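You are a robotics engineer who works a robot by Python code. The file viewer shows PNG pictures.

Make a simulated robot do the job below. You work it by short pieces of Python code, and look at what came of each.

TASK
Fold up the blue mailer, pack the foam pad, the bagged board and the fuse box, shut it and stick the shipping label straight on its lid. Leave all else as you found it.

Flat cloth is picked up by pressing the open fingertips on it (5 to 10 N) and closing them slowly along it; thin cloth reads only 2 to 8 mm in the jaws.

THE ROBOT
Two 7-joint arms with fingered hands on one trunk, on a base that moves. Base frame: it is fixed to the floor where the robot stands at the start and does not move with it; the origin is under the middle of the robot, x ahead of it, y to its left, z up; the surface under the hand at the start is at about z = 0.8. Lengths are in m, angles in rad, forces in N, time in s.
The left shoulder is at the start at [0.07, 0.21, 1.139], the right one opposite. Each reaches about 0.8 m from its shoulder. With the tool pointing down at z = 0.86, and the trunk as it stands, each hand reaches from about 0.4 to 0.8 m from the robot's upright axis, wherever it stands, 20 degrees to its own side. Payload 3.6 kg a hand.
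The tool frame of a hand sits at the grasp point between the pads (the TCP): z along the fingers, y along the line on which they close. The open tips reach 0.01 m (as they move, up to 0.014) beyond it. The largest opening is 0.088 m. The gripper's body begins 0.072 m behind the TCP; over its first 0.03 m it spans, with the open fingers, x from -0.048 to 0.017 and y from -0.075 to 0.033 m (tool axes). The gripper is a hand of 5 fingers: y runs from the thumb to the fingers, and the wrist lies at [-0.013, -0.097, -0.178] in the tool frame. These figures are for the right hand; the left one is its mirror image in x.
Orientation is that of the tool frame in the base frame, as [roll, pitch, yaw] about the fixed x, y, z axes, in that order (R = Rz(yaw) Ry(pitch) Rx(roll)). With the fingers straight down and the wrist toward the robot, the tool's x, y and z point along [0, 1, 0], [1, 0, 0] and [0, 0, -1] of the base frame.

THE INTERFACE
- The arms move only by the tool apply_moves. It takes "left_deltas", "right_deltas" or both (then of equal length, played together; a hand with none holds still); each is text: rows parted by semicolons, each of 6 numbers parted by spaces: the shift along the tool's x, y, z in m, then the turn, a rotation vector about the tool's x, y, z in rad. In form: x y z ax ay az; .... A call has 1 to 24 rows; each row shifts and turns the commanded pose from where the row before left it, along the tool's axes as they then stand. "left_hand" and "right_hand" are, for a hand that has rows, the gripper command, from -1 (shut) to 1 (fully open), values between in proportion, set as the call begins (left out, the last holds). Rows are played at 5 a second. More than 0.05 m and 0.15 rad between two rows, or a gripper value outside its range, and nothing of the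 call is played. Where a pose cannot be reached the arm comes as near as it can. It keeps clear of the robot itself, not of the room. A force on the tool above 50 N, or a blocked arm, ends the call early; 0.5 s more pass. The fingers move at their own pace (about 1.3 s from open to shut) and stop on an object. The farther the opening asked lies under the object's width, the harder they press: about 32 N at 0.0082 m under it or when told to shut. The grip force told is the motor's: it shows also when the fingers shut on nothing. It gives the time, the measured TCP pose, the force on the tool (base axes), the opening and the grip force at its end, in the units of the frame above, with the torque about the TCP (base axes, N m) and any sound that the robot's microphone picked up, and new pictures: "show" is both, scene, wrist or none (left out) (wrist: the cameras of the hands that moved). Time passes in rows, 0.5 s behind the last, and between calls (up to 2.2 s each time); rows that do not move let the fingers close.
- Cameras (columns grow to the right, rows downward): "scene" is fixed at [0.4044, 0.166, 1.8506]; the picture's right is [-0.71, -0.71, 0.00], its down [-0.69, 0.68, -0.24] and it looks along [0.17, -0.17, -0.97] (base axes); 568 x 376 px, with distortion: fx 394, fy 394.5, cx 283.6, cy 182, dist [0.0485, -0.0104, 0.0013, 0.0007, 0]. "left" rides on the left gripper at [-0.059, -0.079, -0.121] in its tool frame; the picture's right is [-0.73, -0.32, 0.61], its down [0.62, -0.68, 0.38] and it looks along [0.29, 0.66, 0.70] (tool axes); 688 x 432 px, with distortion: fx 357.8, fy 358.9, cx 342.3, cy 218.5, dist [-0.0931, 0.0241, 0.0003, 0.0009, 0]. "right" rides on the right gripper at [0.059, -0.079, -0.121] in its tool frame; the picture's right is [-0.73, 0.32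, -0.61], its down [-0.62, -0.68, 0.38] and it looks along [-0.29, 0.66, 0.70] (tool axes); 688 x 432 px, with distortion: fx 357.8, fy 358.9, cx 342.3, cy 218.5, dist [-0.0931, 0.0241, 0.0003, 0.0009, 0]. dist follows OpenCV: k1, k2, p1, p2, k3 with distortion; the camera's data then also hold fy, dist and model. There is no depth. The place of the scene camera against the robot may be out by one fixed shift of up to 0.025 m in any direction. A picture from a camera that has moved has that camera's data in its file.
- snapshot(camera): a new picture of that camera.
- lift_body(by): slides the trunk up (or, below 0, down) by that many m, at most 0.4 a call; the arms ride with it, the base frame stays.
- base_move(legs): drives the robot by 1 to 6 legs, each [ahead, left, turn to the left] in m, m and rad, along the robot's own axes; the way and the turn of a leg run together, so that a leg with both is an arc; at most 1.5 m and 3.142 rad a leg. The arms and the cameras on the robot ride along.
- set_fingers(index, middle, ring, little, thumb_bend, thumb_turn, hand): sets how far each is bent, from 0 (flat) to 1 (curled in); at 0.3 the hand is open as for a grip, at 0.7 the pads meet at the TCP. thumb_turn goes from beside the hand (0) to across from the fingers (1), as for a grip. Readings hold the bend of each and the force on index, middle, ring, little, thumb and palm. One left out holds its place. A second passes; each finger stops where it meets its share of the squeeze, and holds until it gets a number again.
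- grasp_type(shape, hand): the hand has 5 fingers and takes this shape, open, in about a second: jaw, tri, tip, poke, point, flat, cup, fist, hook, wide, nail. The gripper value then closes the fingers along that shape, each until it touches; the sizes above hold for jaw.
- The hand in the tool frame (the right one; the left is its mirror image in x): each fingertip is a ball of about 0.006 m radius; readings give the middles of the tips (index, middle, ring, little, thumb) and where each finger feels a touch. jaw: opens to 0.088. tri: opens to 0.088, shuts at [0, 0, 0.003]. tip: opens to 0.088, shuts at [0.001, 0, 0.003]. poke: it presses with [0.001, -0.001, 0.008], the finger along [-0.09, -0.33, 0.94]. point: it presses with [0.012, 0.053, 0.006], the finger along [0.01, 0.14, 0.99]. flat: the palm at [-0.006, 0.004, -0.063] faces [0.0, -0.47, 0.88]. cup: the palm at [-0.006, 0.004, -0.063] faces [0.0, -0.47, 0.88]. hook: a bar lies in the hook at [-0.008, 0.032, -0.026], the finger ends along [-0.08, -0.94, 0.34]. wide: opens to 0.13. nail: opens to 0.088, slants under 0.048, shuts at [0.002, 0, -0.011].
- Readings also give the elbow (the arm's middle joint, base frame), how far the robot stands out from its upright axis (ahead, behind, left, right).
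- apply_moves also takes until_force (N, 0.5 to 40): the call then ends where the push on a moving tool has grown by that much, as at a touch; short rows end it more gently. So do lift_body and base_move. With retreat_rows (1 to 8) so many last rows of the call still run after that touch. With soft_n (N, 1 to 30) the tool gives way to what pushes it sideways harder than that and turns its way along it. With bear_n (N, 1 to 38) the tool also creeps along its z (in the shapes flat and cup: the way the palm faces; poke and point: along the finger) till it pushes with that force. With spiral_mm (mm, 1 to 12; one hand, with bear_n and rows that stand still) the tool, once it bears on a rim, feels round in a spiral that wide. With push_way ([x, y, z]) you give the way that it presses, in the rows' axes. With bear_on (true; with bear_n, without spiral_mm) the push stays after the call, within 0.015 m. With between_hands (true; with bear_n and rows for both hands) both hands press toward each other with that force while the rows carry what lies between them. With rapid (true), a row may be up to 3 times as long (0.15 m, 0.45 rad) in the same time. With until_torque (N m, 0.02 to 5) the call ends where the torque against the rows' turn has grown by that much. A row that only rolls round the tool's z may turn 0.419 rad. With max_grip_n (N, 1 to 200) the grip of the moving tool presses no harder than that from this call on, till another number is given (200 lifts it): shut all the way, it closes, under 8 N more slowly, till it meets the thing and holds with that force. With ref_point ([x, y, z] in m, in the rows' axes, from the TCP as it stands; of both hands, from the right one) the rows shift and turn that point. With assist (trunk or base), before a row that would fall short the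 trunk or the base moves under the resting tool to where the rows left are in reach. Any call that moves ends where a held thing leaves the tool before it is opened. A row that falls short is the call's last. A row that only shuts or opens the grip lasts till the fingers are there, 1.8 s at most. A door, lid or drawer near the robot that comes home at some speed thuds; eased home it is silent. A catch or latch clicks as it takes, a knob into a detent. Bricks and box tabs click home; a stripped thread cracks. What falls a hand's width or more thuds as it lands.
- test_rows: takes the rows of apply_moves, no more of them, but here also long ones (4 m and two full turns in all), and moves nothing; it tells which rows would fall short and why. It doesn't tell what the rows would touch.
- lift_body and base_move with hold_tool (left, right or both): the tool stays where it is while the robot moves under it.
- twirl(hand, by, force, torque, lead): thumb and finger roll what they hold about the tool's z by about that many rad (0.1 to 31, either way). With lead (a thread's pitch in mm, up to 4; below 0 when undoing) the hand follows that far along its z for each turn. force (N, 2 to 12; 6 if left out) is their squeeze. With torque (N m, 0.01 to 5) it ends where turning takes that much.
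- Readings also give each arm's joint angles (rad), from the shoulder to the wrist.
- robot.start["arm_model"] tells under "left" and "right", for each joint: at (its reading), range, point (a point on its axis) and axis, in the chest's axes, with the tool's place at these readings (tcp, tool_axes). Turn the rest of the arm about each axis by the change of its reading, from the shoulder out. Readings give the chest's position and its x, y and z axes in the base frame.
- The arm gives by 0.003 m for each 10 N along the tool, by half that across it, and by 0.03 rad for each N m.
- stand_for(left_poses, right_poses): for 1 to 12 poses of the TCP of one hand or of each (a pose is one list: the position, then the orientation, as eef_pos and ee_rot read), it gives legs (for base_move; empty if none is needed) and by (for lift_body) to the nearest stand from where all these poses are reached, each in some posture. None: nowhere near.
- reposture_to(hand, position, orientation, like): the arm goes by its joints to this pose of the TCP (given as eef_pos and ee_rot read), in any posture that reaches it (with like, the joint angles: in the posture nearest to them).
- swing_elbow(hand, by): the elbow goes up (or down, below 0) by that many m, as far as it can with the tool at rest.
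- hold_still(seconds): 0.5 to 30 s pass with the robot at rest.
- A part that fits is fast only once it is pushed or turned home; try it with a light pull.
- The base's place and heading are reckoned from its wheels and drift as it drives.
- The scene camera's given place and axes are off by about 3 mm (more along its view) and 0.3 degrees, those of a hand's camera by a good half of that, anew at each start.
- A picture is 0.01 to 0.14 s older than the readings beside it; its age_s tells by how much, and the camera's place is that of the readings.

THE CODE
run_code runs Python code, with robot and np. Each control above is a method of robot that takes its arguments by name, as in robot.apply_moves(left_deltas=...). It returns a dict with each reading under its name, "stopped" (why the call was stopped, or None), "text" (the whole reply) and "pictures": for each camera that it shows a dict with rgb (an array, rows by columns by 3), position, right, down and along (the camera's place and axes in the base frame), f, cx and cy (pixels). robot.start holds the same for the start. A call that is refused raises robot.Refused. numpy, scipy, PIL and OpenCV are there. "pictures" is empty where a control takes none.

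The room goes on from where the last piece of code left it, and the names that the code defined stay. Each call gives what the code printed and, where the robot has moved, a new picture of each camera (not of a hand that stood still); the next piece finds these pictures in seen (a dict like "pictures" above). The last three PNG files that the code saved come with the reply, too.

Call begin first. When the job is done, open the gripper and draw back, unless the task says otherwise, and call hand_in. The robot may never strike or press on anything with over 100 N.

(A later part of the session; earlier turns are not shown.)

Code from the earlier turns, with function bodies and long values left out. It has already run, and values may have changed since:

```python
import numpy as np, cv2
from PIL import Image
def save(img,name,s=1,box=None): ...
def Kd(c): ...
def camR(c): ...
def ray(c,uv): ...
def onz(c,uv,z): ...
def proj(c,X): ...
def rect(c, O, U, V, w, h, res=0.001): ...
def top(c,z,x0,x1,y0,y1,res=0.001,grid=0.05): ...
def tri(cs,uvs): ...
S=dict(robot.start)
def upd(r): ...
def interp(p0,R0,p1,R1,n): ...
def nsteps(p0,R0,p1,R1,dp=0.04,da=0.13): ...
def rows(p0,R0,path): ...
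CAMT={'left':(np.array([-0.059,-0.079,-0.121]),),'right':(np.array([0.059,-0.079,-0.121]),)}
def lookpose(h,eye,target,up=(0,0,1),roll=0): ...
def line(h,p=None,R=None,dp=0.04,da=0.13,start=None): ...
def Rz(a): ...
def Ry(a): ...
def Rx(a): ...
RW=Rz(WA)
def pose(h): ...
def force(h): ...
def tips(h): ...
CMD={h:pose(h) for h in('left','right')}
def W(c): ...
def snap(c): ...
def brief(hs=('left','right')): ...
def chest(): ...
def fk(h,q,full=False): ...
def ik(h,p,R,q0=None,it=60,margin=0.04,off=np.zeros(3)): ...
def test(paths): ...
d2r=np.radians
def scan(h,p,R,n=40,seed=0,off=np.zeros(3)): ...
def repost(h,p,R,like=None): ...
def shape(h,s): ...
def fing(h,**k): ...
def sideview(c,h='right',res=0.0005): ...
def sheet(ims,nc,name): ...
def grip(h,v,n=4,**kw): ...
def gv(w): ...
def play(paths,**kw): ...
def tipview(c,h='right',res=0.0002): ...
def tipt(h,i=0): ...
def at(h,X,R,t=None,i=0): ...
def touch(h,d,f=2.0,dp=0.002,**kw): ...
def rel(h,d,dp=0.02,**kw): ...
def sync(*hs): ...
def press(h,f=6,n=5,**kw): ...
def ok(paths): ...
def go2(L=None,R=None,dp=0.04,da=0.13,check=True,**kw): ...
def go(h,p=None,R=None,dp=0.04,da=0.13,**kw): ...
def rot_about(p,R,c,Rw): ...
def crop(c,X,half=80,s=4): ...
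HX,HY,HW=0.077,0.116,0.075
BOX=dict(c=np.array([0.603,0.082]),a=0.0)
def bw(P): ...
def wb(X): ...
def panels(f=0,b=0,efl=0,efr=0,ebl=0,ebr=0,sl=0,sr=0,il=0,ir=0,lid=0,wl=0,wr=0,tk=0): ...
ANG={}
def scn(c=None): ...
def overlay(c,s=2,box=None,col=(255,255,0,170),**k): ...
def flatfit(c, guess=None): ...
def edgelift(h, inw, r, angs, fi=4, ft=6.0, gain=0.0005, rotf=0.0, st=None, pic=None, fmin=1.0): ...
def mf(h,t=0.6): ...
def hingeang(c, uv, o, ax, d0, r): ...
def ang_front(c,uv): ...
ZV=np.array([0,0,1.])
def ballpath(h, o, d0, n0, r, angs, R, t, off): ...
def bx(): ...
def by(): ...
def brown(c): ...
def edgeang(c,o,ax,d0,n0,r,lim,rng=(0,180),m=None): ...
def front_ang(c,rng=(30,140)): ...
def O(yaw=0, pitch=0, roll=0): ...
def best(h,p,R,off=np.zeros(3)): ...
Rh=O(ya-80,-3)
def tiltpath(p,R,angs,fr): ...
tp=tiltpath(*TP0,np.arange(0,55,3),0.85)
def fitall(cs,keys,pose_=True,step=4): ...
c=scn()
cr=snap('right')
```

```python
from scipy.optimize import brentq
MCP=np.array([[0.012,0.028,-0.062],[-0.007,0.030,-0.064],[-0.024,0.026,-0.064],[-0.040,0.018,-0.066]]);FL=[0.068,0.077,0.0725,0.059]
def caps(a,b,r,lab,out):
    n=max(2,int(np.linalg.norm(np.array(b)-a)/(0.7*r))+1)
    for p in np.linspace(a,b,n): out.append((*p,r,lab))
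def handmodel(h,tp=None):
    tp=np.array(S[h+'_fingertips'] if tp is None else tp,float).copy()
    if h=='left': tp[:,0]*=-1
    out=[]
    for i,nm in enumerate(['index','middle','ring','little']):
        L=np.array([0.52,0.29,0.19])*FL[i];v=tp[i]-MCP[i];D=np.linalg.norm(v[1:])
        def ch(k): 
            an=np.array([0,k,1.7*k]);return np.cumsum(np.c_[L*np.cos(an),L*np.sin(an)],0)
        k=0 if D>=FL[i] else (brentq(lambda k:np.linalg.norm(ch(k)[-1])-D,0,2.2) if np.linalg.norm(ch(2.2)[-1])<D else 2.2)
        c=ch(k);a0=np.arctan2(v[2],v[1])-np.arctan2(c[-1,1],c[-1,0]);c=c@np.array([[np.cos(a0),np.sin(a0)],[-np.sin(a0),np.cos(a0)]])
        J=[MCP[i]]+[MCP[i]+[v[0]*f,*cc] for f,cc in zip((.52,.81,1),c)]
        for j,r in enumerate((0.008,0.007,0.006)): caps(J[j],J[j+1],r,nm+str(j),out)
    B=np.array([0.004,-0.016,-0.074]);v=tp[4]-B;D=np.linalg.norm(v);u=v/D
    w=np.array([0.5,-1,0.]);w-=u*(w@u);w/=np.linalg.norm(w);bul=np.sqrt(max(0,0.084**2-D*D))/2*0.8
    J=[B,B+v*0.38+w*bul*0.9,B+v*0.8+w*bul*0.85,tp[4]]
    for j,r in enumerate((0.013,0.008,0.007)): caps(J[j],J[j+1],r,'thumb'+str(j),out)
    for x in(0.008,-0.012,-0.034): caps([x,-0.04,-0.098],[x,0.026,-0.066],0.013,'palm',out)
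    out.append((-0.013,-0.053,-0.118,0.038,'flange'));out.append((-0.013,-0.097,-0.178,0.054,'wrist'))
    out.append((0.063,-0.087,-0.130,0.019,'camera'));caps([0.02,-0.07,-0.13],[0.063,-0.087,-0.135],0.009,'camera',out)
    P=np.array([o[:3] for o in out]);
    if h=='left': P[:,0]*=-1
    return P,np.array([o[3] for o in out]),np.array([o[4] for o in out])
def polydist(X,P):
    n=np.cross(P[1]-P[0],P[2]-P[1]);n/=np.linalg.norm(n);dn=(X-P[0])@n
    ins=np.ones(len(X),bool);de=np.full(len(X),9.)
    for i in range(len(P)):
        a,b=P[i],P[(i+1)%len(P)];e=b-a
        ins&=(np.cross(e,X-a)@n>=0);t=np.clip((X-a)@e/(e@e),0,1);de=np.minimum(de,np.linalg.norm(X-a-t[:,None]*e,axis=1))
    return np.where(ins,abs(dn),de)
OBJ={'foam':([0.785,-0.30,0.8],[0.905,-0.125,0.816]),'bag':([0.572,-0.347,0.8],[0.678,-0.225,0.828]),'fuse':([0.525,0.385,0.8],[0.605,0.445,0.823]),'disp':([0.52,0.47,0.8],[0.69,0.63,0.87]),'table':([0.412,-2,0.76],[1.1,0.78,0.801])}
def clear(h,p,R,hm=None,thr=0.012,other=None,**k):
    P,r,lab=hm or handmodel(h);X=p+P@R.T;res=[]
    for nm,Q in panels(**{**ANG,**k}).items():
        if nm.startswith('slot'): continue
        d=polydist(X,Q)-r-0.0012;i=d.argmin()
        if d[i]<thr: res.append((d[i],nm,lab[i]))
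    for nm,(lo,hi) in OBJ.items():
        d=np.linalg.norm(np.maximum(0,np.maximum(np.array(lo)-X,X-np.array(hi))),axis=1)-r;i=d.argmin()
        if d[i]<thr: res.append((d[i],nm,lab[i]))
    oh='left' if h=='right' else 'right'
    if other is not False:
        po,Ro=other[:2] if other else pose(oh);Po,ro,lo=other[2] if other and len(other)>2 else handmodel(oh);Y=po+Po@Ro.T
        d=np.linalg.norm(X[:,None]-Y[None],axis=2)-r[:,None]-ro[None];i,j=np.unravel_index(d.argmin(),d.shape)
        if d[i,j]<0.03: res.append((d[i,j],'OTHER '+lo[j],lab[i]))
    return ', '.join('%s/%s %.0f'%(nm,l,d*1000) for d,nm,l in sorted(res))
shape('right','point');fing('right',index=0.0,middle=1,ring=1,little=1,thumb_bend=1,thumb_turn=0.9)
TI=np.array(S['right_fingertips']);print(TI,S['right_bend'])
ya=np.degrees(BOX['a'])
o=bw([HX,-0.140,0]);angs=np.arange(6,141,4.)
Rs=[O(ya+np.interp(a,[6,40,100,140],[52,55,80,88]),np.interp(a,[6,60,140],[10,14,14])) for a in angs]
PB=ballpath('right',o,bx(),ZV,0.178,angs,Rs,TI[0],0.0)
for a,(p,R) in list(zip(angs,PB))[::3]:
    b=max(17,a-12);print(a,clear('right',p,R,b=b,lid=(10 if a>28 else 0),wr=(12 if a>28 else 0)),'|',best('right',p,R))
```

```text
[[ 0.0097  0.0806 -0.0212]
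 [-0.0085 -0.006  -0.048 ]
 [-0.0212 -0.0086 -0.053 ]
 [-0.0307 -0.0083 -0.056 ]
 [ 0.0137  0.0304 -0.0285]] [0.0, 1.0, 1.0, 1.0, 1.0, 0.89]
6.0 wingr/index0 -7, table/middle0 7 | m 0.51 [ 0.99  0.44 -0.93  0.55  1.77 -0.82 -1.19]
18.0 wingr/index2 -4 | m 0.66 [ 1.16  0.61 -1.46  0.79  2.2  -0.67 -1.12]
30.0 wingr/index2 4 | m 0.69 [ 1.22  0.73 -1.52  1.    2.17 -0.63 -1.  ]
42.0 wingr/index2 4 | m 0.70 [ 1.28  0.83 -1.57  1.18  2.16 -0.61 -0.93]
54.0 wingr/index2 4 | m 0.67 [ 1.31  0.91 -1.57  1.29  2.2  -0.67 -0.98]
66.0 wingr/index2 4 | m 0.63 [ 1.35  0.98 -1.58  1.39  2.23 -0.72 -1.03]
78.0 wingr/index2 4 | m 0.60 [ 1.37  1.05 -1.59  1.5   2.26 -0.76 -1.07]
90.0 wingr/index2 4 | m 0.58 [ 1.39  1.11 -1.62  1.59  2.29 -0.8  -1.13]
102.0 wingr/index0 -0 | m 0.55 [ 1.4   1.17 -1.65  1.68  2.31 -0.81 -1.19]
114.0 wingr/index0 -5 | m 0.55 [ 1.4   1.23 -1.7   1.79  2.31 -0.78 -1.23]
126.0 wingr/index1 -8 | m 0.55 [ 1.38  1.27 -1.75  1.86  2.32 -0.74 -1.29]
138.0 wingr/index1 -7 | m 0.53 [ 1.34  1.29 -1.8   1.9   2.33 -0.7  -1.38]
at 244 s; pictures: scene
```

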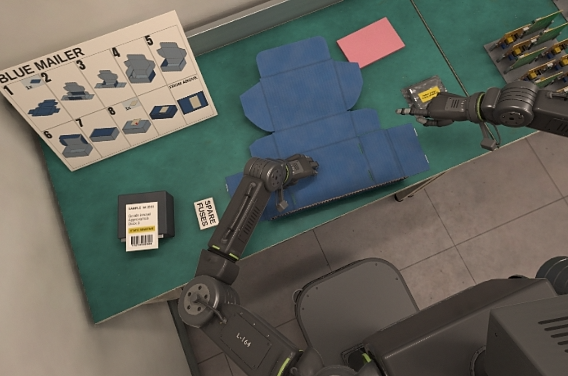

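```python
angs=np.arange(7,145,4.)
Rs=[O(ya+np.interp(a,[6,40,100,140],[55,57,80,88]),np.interp(a,[6,60,140],[12,14,14])) for a in angs]
PB=ballpath('right',o,bx(),ZV,0.178,angs,Rs,TI[0],0.0)
p0,R0=PB[0];hd=Rz(d2r(ya+75))@[1,0,0]
pre=p0-hd*0.05+[0,0,0.004]
for p in(pre+[0,0,0.05],pre,(pre+p0)/2,p0): print(clear('right',p,R0))
sync('right');go('right',pre+[0,0,0.06],R0);sync('right');go('right',pre,R0,0.015);sync('right')
play({'right':line('right',p0,R0,0.005)},until_force=4);brief();print(tips('right')[0],S.get('right_touch'))
```

```text
bag/thumb0 9, table/middle0 12
wingr/index1 5, table/middle0 10
wingr/index0 -6, table/middle0 8
left [0.5466 0.1529 0.8146] rv [  1.5   0.9 -85.5] F [-2.7  3.1 14.1] w 0.0877 ff [0.0, 14.3, 0.0, 0.0, 0.0, 0.0] q [ 0.92  0.61 -1.22  1.53  1.47 -1.02 -0.78]
right [ 0.7291 -0.159   0.7868] rv [  5.1 -11.4  48.4] F [-0.4 -0.1 -0.5] w 0.0381 ff [0.1, 0.0, 0.1, 0.0, 0.0, 0.0] q [ 1.12  0.43 -1.45  0.41  2.43 -0.79 -1.45]
[ 0.7709 -0.0949  0.8268] [[0.0057, -0.0008, 0.0041], [-0.0091, -0.0026, 0.003], [-0.0214, -0.0032, -0.0004], None, [0.0004, -0.0056, 0.0019]]
at 251 s; pictures: scene, right
```

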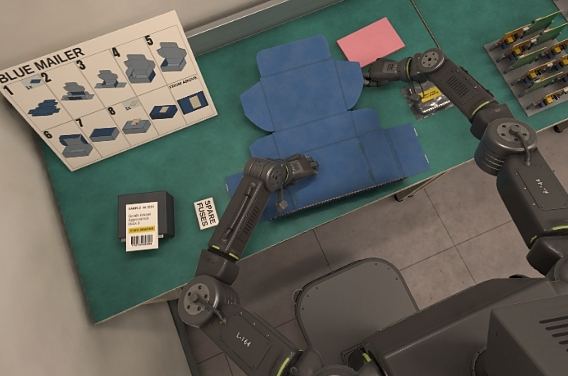

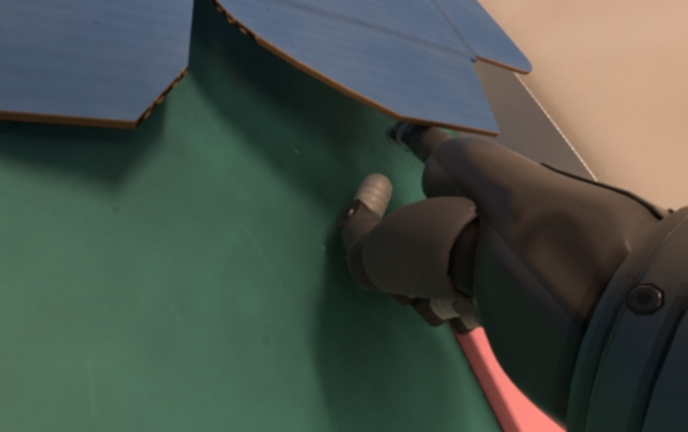

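```python
def upd(r):
    for h in('left','right'):
        if h+'_eef_pos' in r: S[h+'_touch']=None
    for k,v in r.items():
        if k!='pictures': S[k]=v
    return r
ok({'right':PB[1:24]})
ims=[]
for i0,i1 in((1,7),(7,12),(12,17),(17,22)):
    r=play({'right':PB[i0:i1]});print(angs[i1-1],mf('right').round(1),S['right_finger forces'],S['right_touch'],S['left_finger forces'])
    ims.append(Image.fromarray(snap('right')['rgb']))
    if r['stopped'] or max(S['right_finger forces'])<0.3: break
sheet(ims,2,'a.png')
```

```text
31.0 [ 0.2 -0.8 -1.3] [1.1, 0.1, 0.0, 0.0, 0.1, 0.0] [[0.0133, 0.0481, -0.0544], None, None, None, None] [0.0, 14.4, 0.0, 0.1, 0.0, 0.0]
51.0 [ 0.7 -1.3 -0.7] [1.2, 0.0, 0.0, 0.0, 0.1, 0.0] [[0.0135, 0.0523, -0.0519], None, None, None, None] [0.1, 14.4, 0.0, 0.0, 0.0, 0.0]
71.0 [ 1.1 -0.7 -0.3] [1.0, 0.0, 0.1, 0.0, 0.1, 0.0] [[0.0151, 0.0541, -0.0455], None, None, None, None] [0.1, 14.5, 0.1, 0.0, 0.0, 0.0]
91.0 [ 0.9 -0.4 -0.3] [1.1, 0.0, 0.0, 0.0, 0.0, 0.0] [[0.0189, 0.0785, -0.0188], None, None, None, None] [0.0, 13.8, 0.0, 0.0, 0.0, 0.0]
at 261 s; pictures: scene, right, a.png
```

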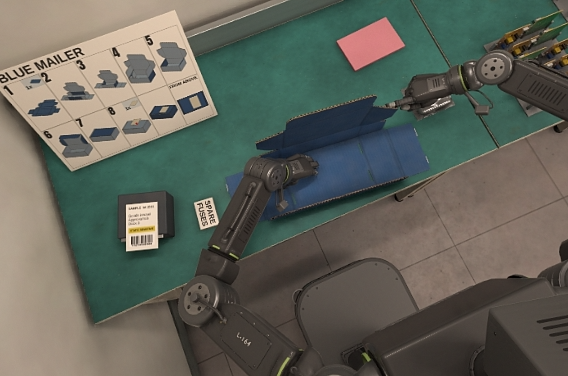

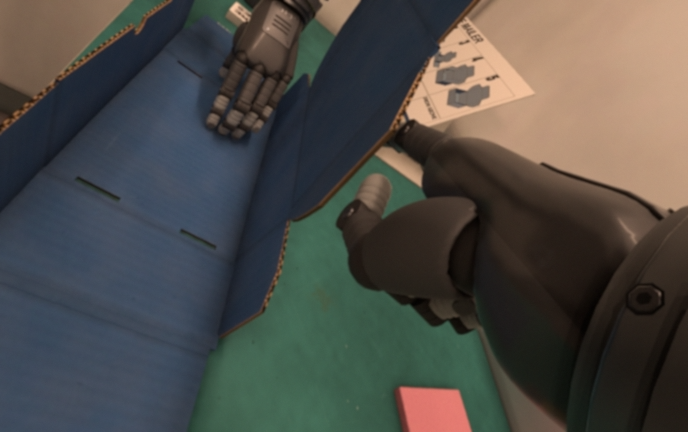

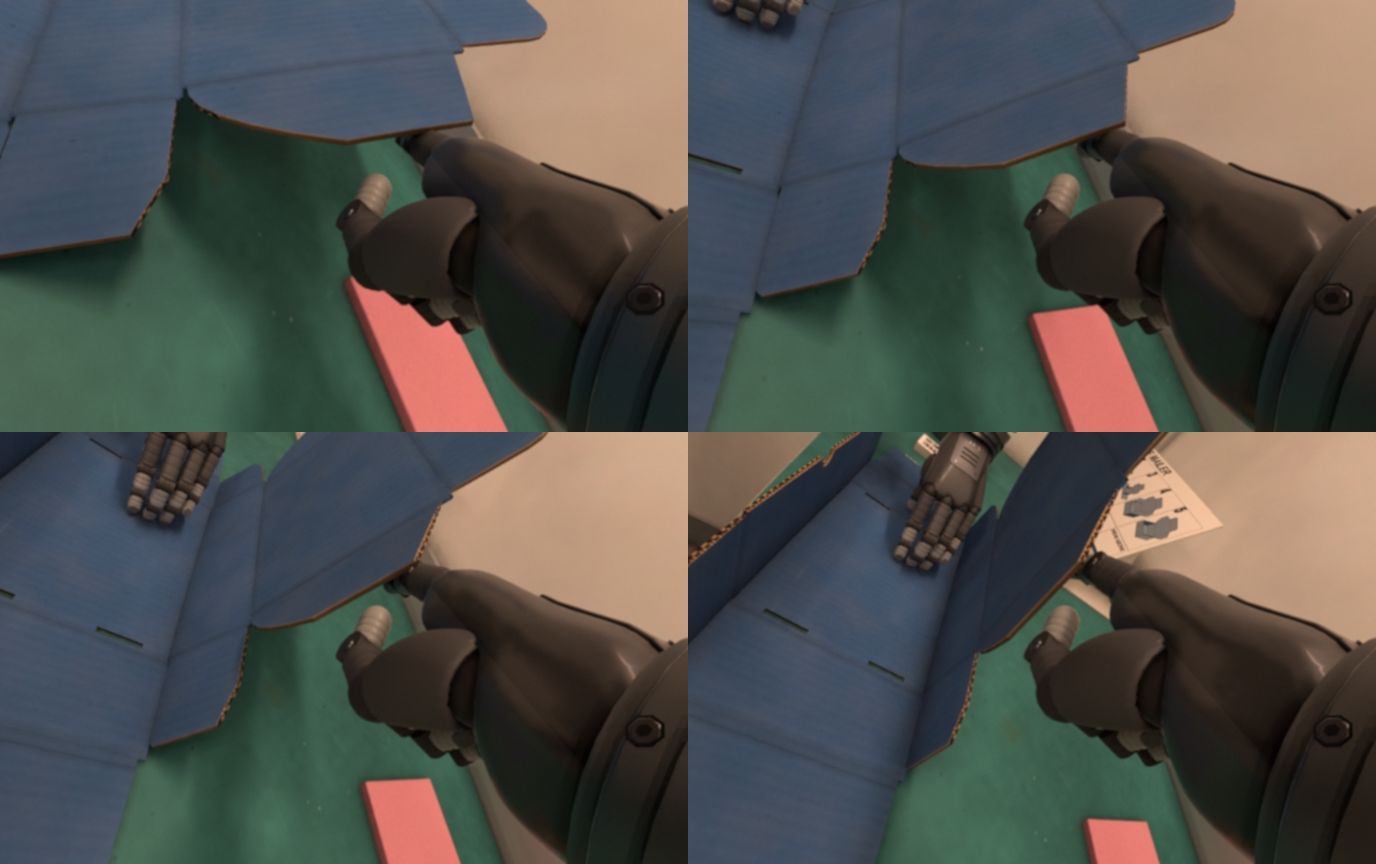

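```python
play({'right':PB[20:11:-1]});print(S['right_finger forces'])
sync('left');rel('left',[0,0,0.03],0.01);sync('left')
Lp=at('left',bw([-0.022,0.18,0.006]),Rh,i=1)
print(clear('left',*Lp,b=124,lid=12,thr=0.03))
go2(L=(Lp[0]+[0,0,0.015],Rh));sync('left')
touch('left',[0,0,-0.025],2.5,0.002)
press('left',14);brief()
ANG['b']=55;c=scn();cr=snap('right');print(fitall([c,cr],['b','lid']))
overlay(c,4,(190,20,430,240)).save('a.png');overlay(cr,1.5).save('b.png')
```

```text
[0.3, 0.0, 0.1, 0.1, 0.0, 0.0]
ERR left [ 0.0006 -0.0012 -0.008 ] 0.02648985719815579
sidel/middle2 -1, table/middle2 2, innerl/thumb2 7, fuse/thumb2 27, frontearl/index0 27
>> stopped in row 11 (left hand): the force on the tool changed by as much as was asked; the commanded pose now lies on the row's line, as far along as the tool got
left [0.5186 0.3022 0.8141] rv [  1.6   0.9 -85.3] F [ 0.2  2.8 15.1] w 0.0877 ff [0.1, 15.5, 0.0, 0.1, 0.0, 0.0] q [ 0.82  0.97 -1.12  1.62  1.7  -1.05 -1.1 ]
right [ 0.6646 -0.1534  0.9083] rv [  6.4 -12.5  56.1] F [0.4 0.1 0.9] w 0.0396 ff [0.6, 0.0, 0.0, 0.1, 0.0, 0.0] q [ 1.33  0.92 -1.57  1.29  2.22 -0.69 -1.02]
(array([0.5263, 0.075 ]), np.float64(-8.51), {'b': 60.6, 'lid': -1.3})
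at 271 s; pictures: scene, right, left, a.png, b.png
```

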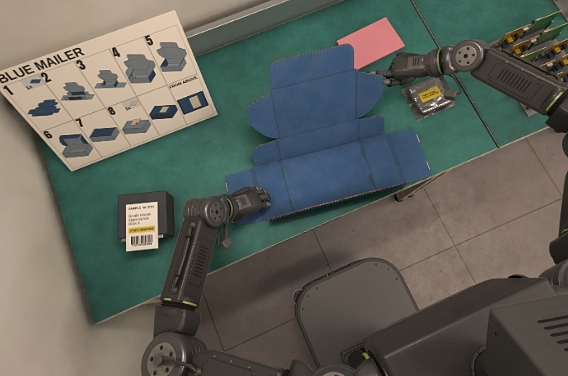

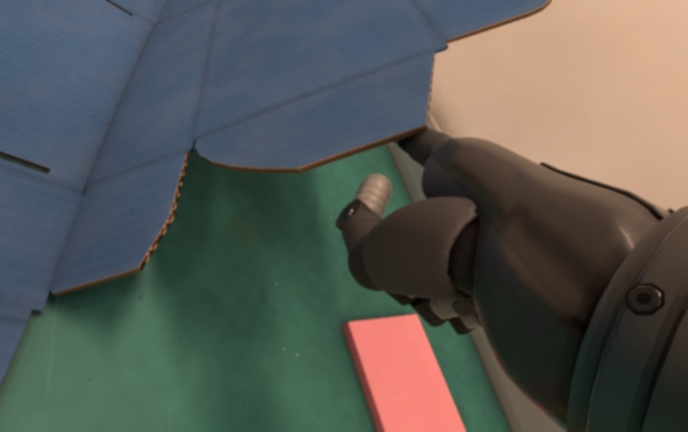

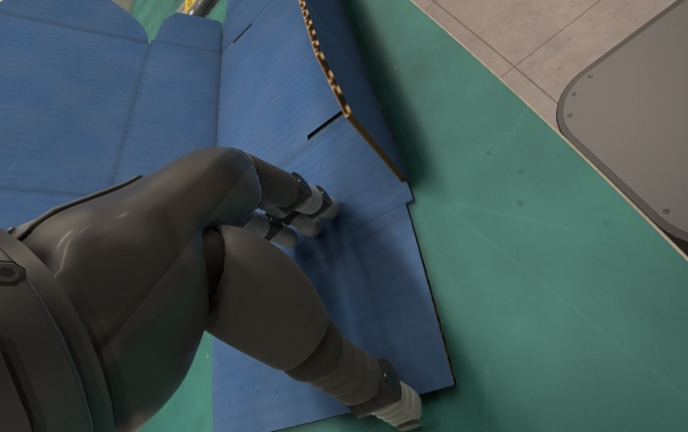

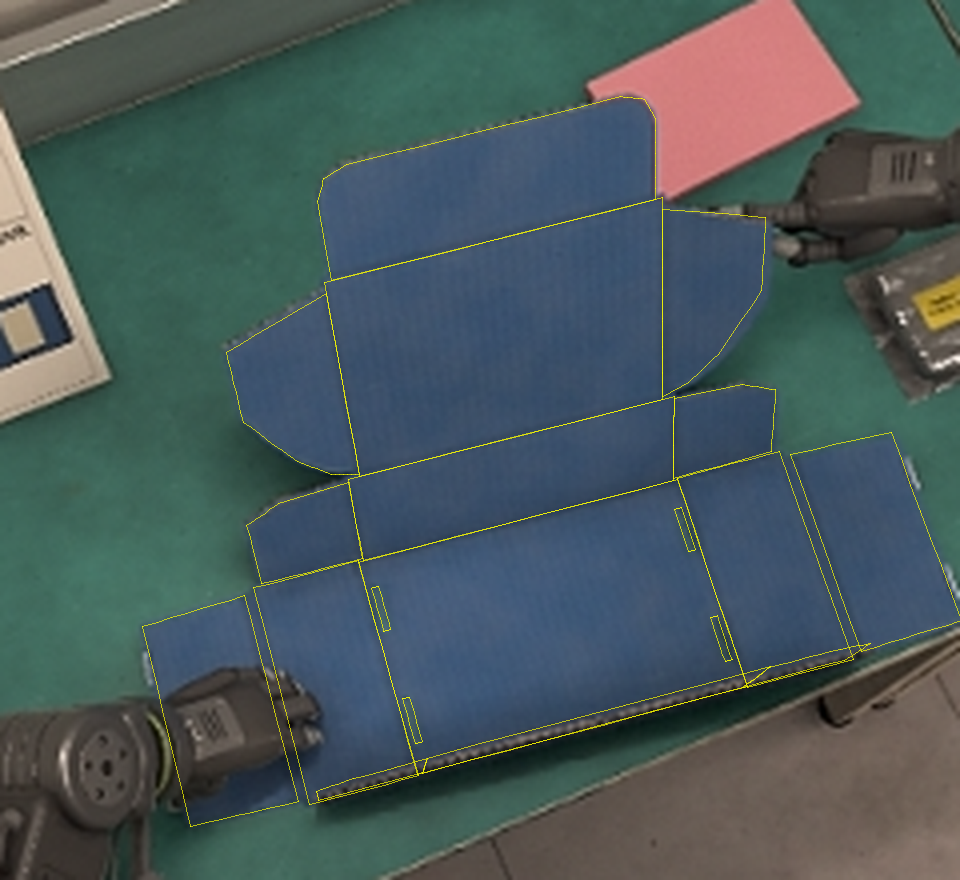

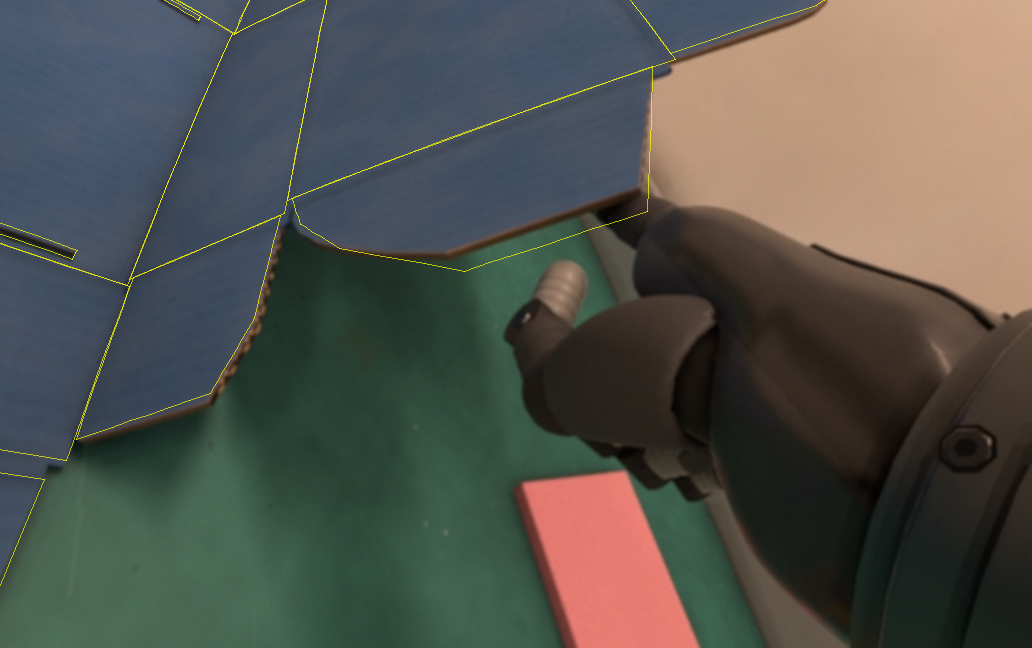

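```python
def backpath(a0,a1,step=4.):
    ya=np.degrees(BOX['a']);o=bw([HX,-0.135,0]);angs=np.linspace(a0,a1,int(abs(a1-a0)/step)+2)
    Rs=[O(ya+np.interp(a,[6,40,100,140],[55,57,82,90]),14) for a in angs]
    return angs,ballpath('right',o,bx(),ZV,0.176,angs,Rs,TI[0],0.0)
an,PB=backpath(55,124);sync('right');print(PB[0][0]-CMD['right'][0])
for a,(p,R) in list(zip(an,PB))[::4]: print(round(a),clear('right',p,R,b=a-4,lid=5,wr=8))
ok({'right':PB})
play({'right':PB[:12]});print(mf('right').round(1),S['right_finger forces'],S['right_touch'])
play({'right':PB[12:]});print(mf('right').round(1),S['right_finger forces'],S['right_touch'])
ANG['b']=118;c=scn();cr=snap('right');cl=snap('left');print(fitall([c,cr,cl],['b','lid'],pose_=False))
overlay(cr,1.5).save('a.png')
play({'right':PB[-2:2:-1]});print(S['right_finger forces'])
ANG['b']=84;ANG['lid']=0;c=scn();cr=snap('right');cl=snap('left');print(fitall([c,cr,cl],['b','lid']))
overlay(cr,1.5).save('b.png');overlay(cl,1.5).save('c.png')
```

```text
[-0.0166  0.0032 -0.0007]
55 wingr/index2 -5
70 wingr/index2 -6
86 wingr/index2 -7
101 wingr/index2 -7
116 wingr/index2 -6
[ 0.6 -0.5 -0.3] [0.7, 0.1, 0.0, 0.1, 0.0, 0.0] [[0.0133, 0.0555, -0.0465], None, None, None, None]
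[ 0.5 -0.5  1. ] [1.1, 0.0, 0.0, 0.0, 0.1, 0.1] [[0.0131, 0.0806, -0.016], None, None, None, None]
(array([0.5263, 0.075 ]), np.float64(-8.51), {'b': 122.1, 'lid': 1.5})
[0.0, 0.0, 0.0, 0.0, 0.0, 0.0]
(array([0.5261, 0.0742]), np.float64(-9.93), {'b': 83.4, 'lid': -2.1})
at 281 s; pictures: scene, right, a.png, b.png, c.png
```

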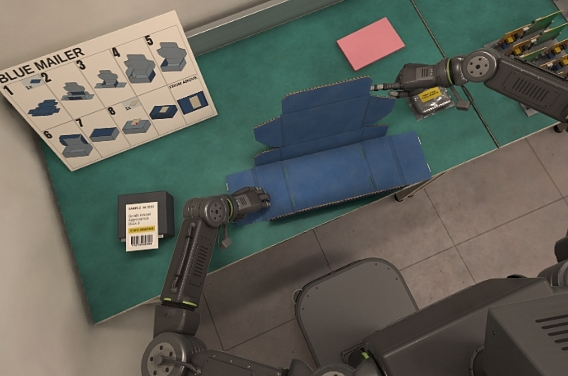

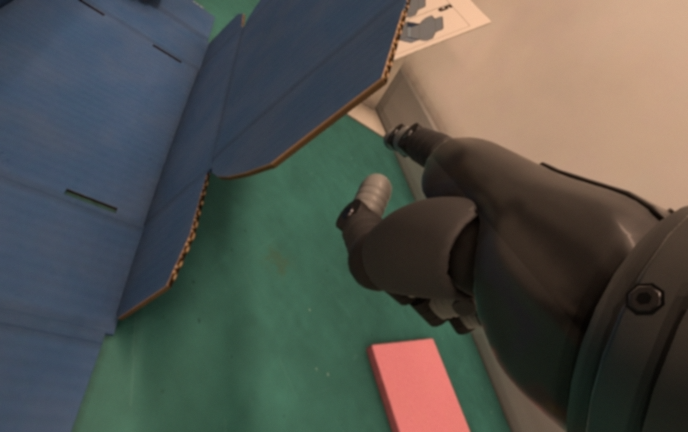

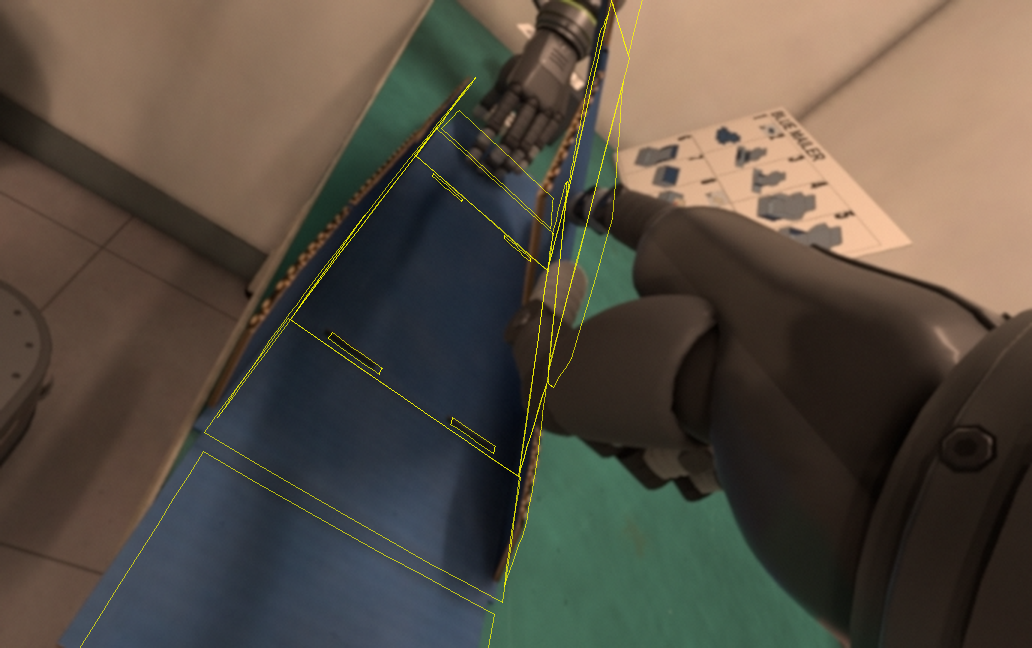

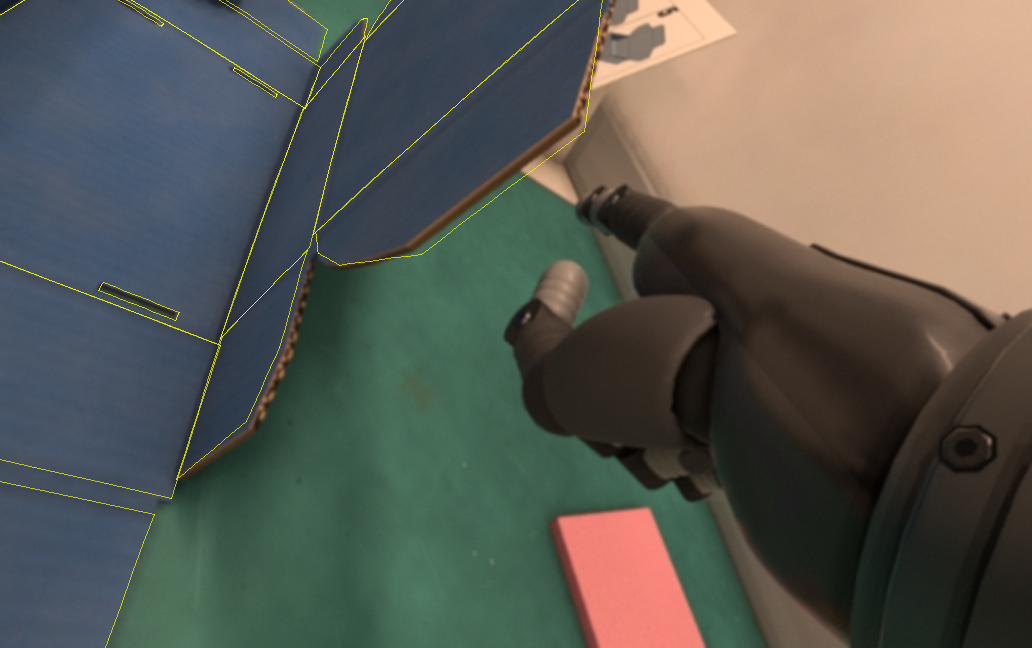

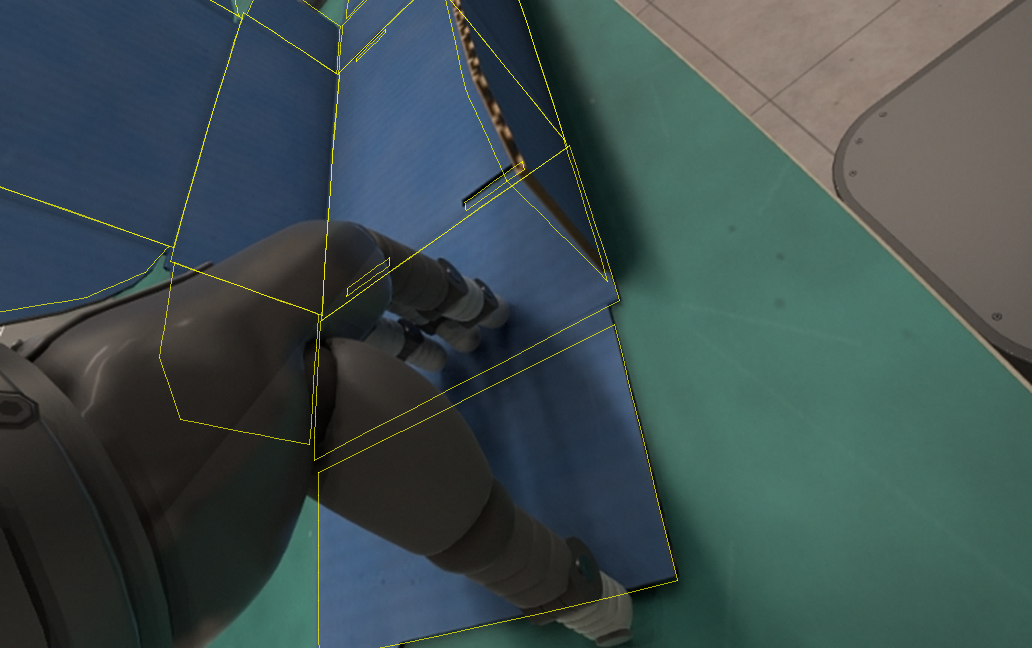

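```python
an,PB=backpath(70,130.5);sync('right');ok({'right':PB})
play({'right':PB});print(mf('right').round(1),S['right_finger forces'],S['right_touch'])
play({'right':PB[-2::-1]});print(S['right_finger forces'])
sync('right');rel('right',-by()*0.07);sync('right')
ya=np.degrees(BOX['a'])
Rv=O(ya+85,25);pv=bw([0.0,-0.42,0.16])-Rv@CAMT['right'][0]
print(clear('right',pv,Rv,thr=0.03),best('right',pv,Rv))
go('right',pv,Rv)
ANG['b']=88;c=scn();cr=snap('right');cl=snap('left');print(fitall([c,cr,cl],['b','lid','f']))
overlay(cr,2).save('b.png');overlay(c,4,(190,20,460,240)).save('a.png')
```

```text
[ 0.8 -0.1  0.3] [1.0, 0.0, 0.1, 0.0, 0.1, 0.0] [[0.0144, 0.0793, -0.0148], None, None, None, None]
[0.0, 0.0, 0.1, 0.1, 0.1, 0.0]
 m 0.32 [ 1.62  1.15 -2.25  1.34 -0.04  1.    1.13]
(array([0.5245, 0.073 ]), np.float64(-10.14), {'b': 95.4, 'lid': -1.5, 'f': 85.8})
at 293 s; pictures: scene, right, b.png, a.png
```

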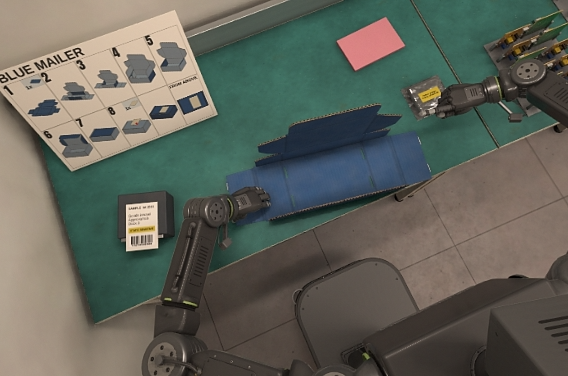

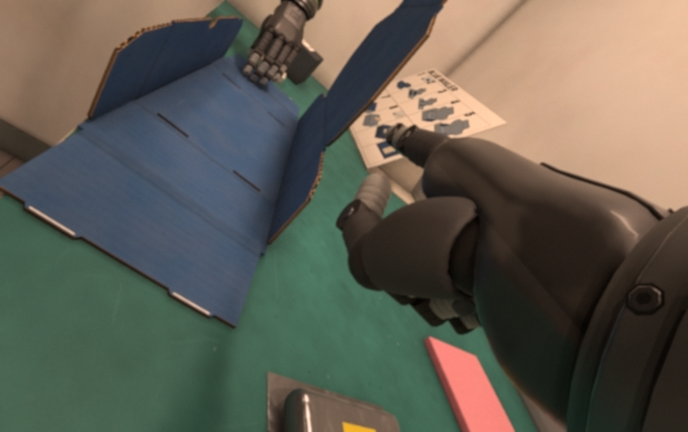

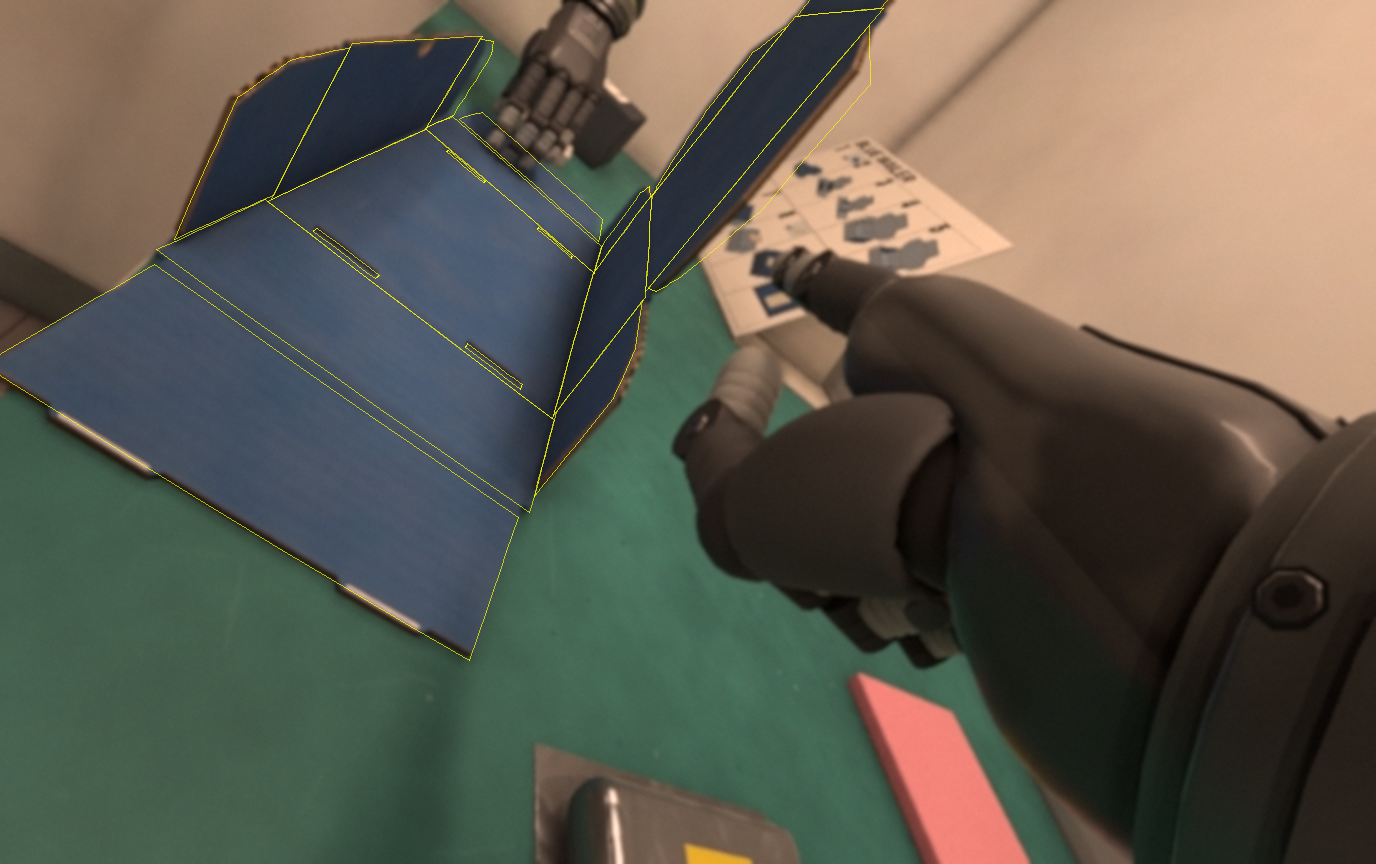

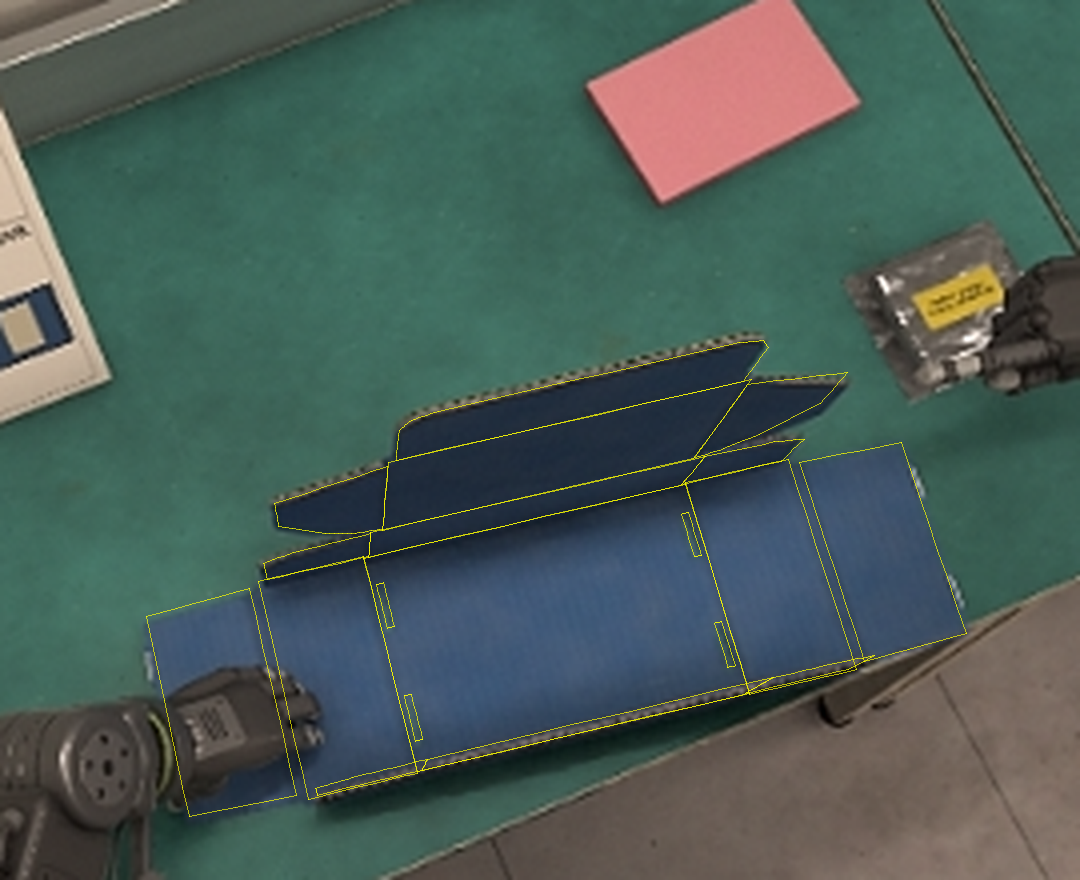

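```python
def backpath_in(a0,a1,step=4.):
    ya=np.degrees(BOX['a']);o=bw([HX,-0.142,0]);angs=np.linspace(a0,a1,int(abs(a1-a0)/step)+2)
    Rs=[O(ya+np.interp(a,[60,110],[72,85]),14) for a in angs]
    return angs,ballpath('right',o,bx(),ZV,0.172,angs,Rs,TI[0],0.0)
ANG['wr']=5
an,PB=backpath_in(106,64);sync('right')
pre=PB[0][0]-by()*0.05
print(clear('right',pre,PB[0][1]),'|',clear('right',*PB[0]),'|',clear('right',*PB[-1],b=64,lid=-4,wr=-8))
go('right',pre,PB[0][1]);sync('right');go('right',*PB[0],0.015);ok({'right':PB})
play({'right':PB[1:]});print(mf('right').round(1),S['right_finger forces'],S['right_touch'])
ims=[Image.fromarray(snap('right')['rgb'])]
play({'right':PB[-2::-1]});print(S['right_finger forces'])
ANG['b']=90;c=scn();cr=snap('right');cl=snap('left');print(fitall([c,cr,cl],['b','lid','wr']))
overlay(cr,1.5).save('b.png');ims[0].save('a.png')
```

```text
|  | wingr/index2 5
[-0.3 -0.3  0.1] [0.3, 0.1, 0.0, 0.1, 0.0, 0.0] [[0.006, 0.0843, -0.0219], None, None, None, None]
[0.0, 0.0, 0.0, 0.0, 0.1, 0.0]
(array([0.5249, 0.0751]), np.float64(-10.02), {'b': 74.2, 'lid': -1.7, 'wr': 7.4})
at 301 s; pictures: scene, right, b.png, a.png
```

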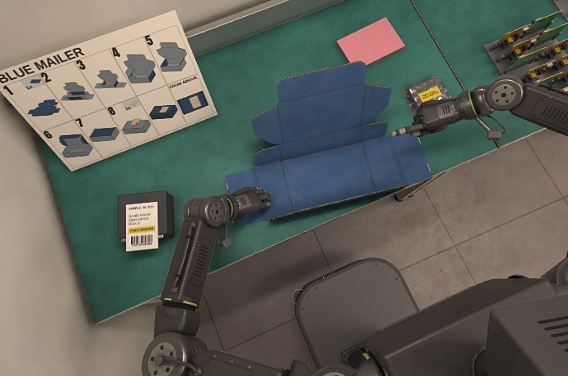

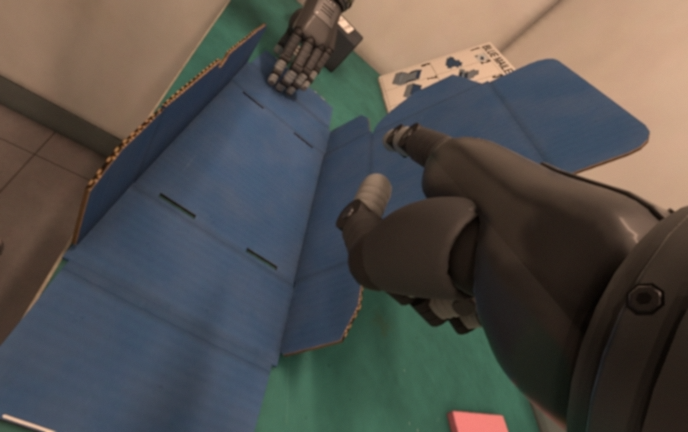

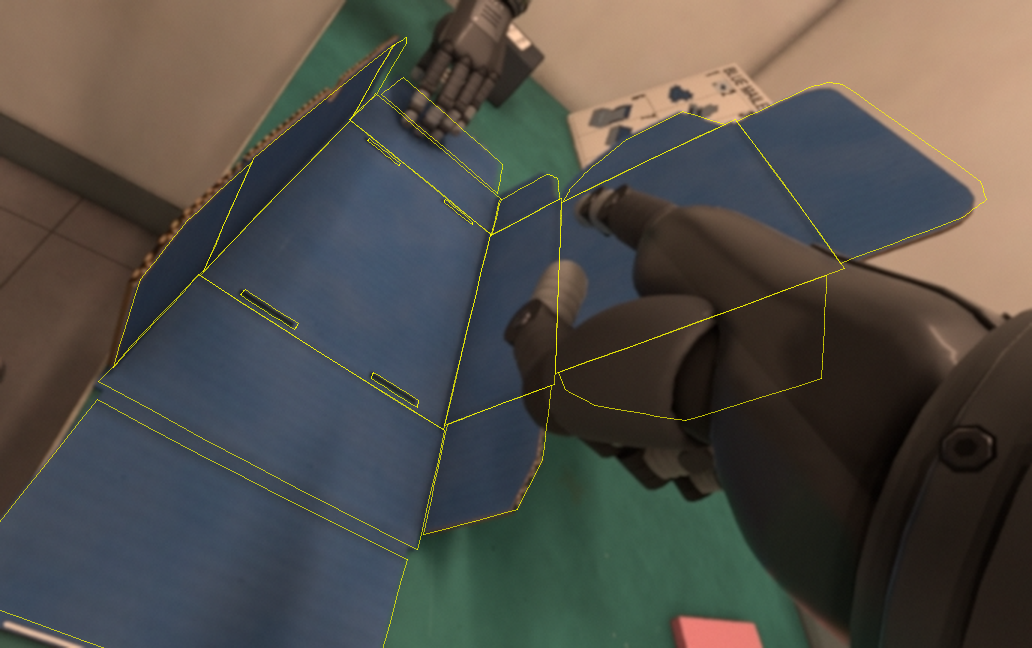

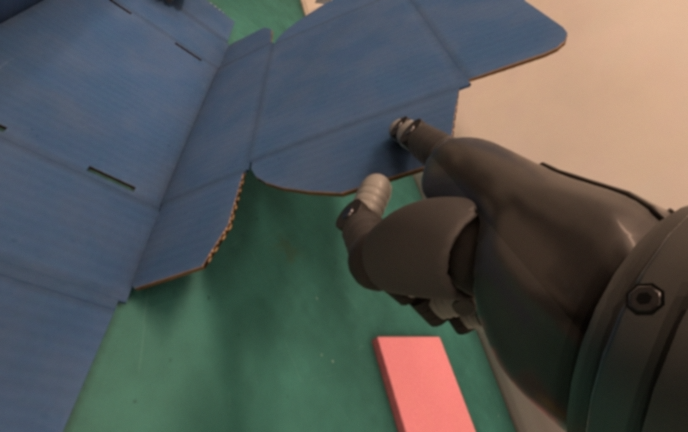

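```python
sync('right');rel('right',-by()*0.06);sync('right')
an,PB=backpath(62,87,2.5)
pre=PB[0][0]-by()*0.07
print(clear('right',pre,PB[0][1]),'|',clear('right',*PB[0]))
go('right',pre,PB[0][1]);sync('right');go('right',*PB[0],0.015);ok({'right':PB})
play({'right':PB[1:]});print(mf('right').round(1),S['right_finger forces'],S['right_touch'])
ANG['b']=88;print(fitall([scn(),snap('right'),snap('left')],['b','lid','wr'],False))
play({'right':PB[-2:2:-1]});print(S['right_finger forces'])
c=scn();cr=snap('right');cl=snap('left');print(fitall([c,cr,cl],['b','lid','wr']))
overlay(cr,1.5).save('b.png')
```

```text
| wingr/index0 9
[ 0.2  0.  -0.1] [0.2, 0.0, 0.0, 0.1, 0.1, 0.1] None
(array([0.5249, 0.0751]), np.float64(-10.02), {'b': 92.9, 'lid': -2.8, 'wr': 4.8})
[0.0, 0.1, 0.0, 0.0, 0.0, 0.0]
(array([0.525 , 0.0734]), np.float64(-10.09), {'b': 90.3, 'lid': -2.9, 'wr': 4.8})
at 311 s; pictures: scene, right, b.png
```

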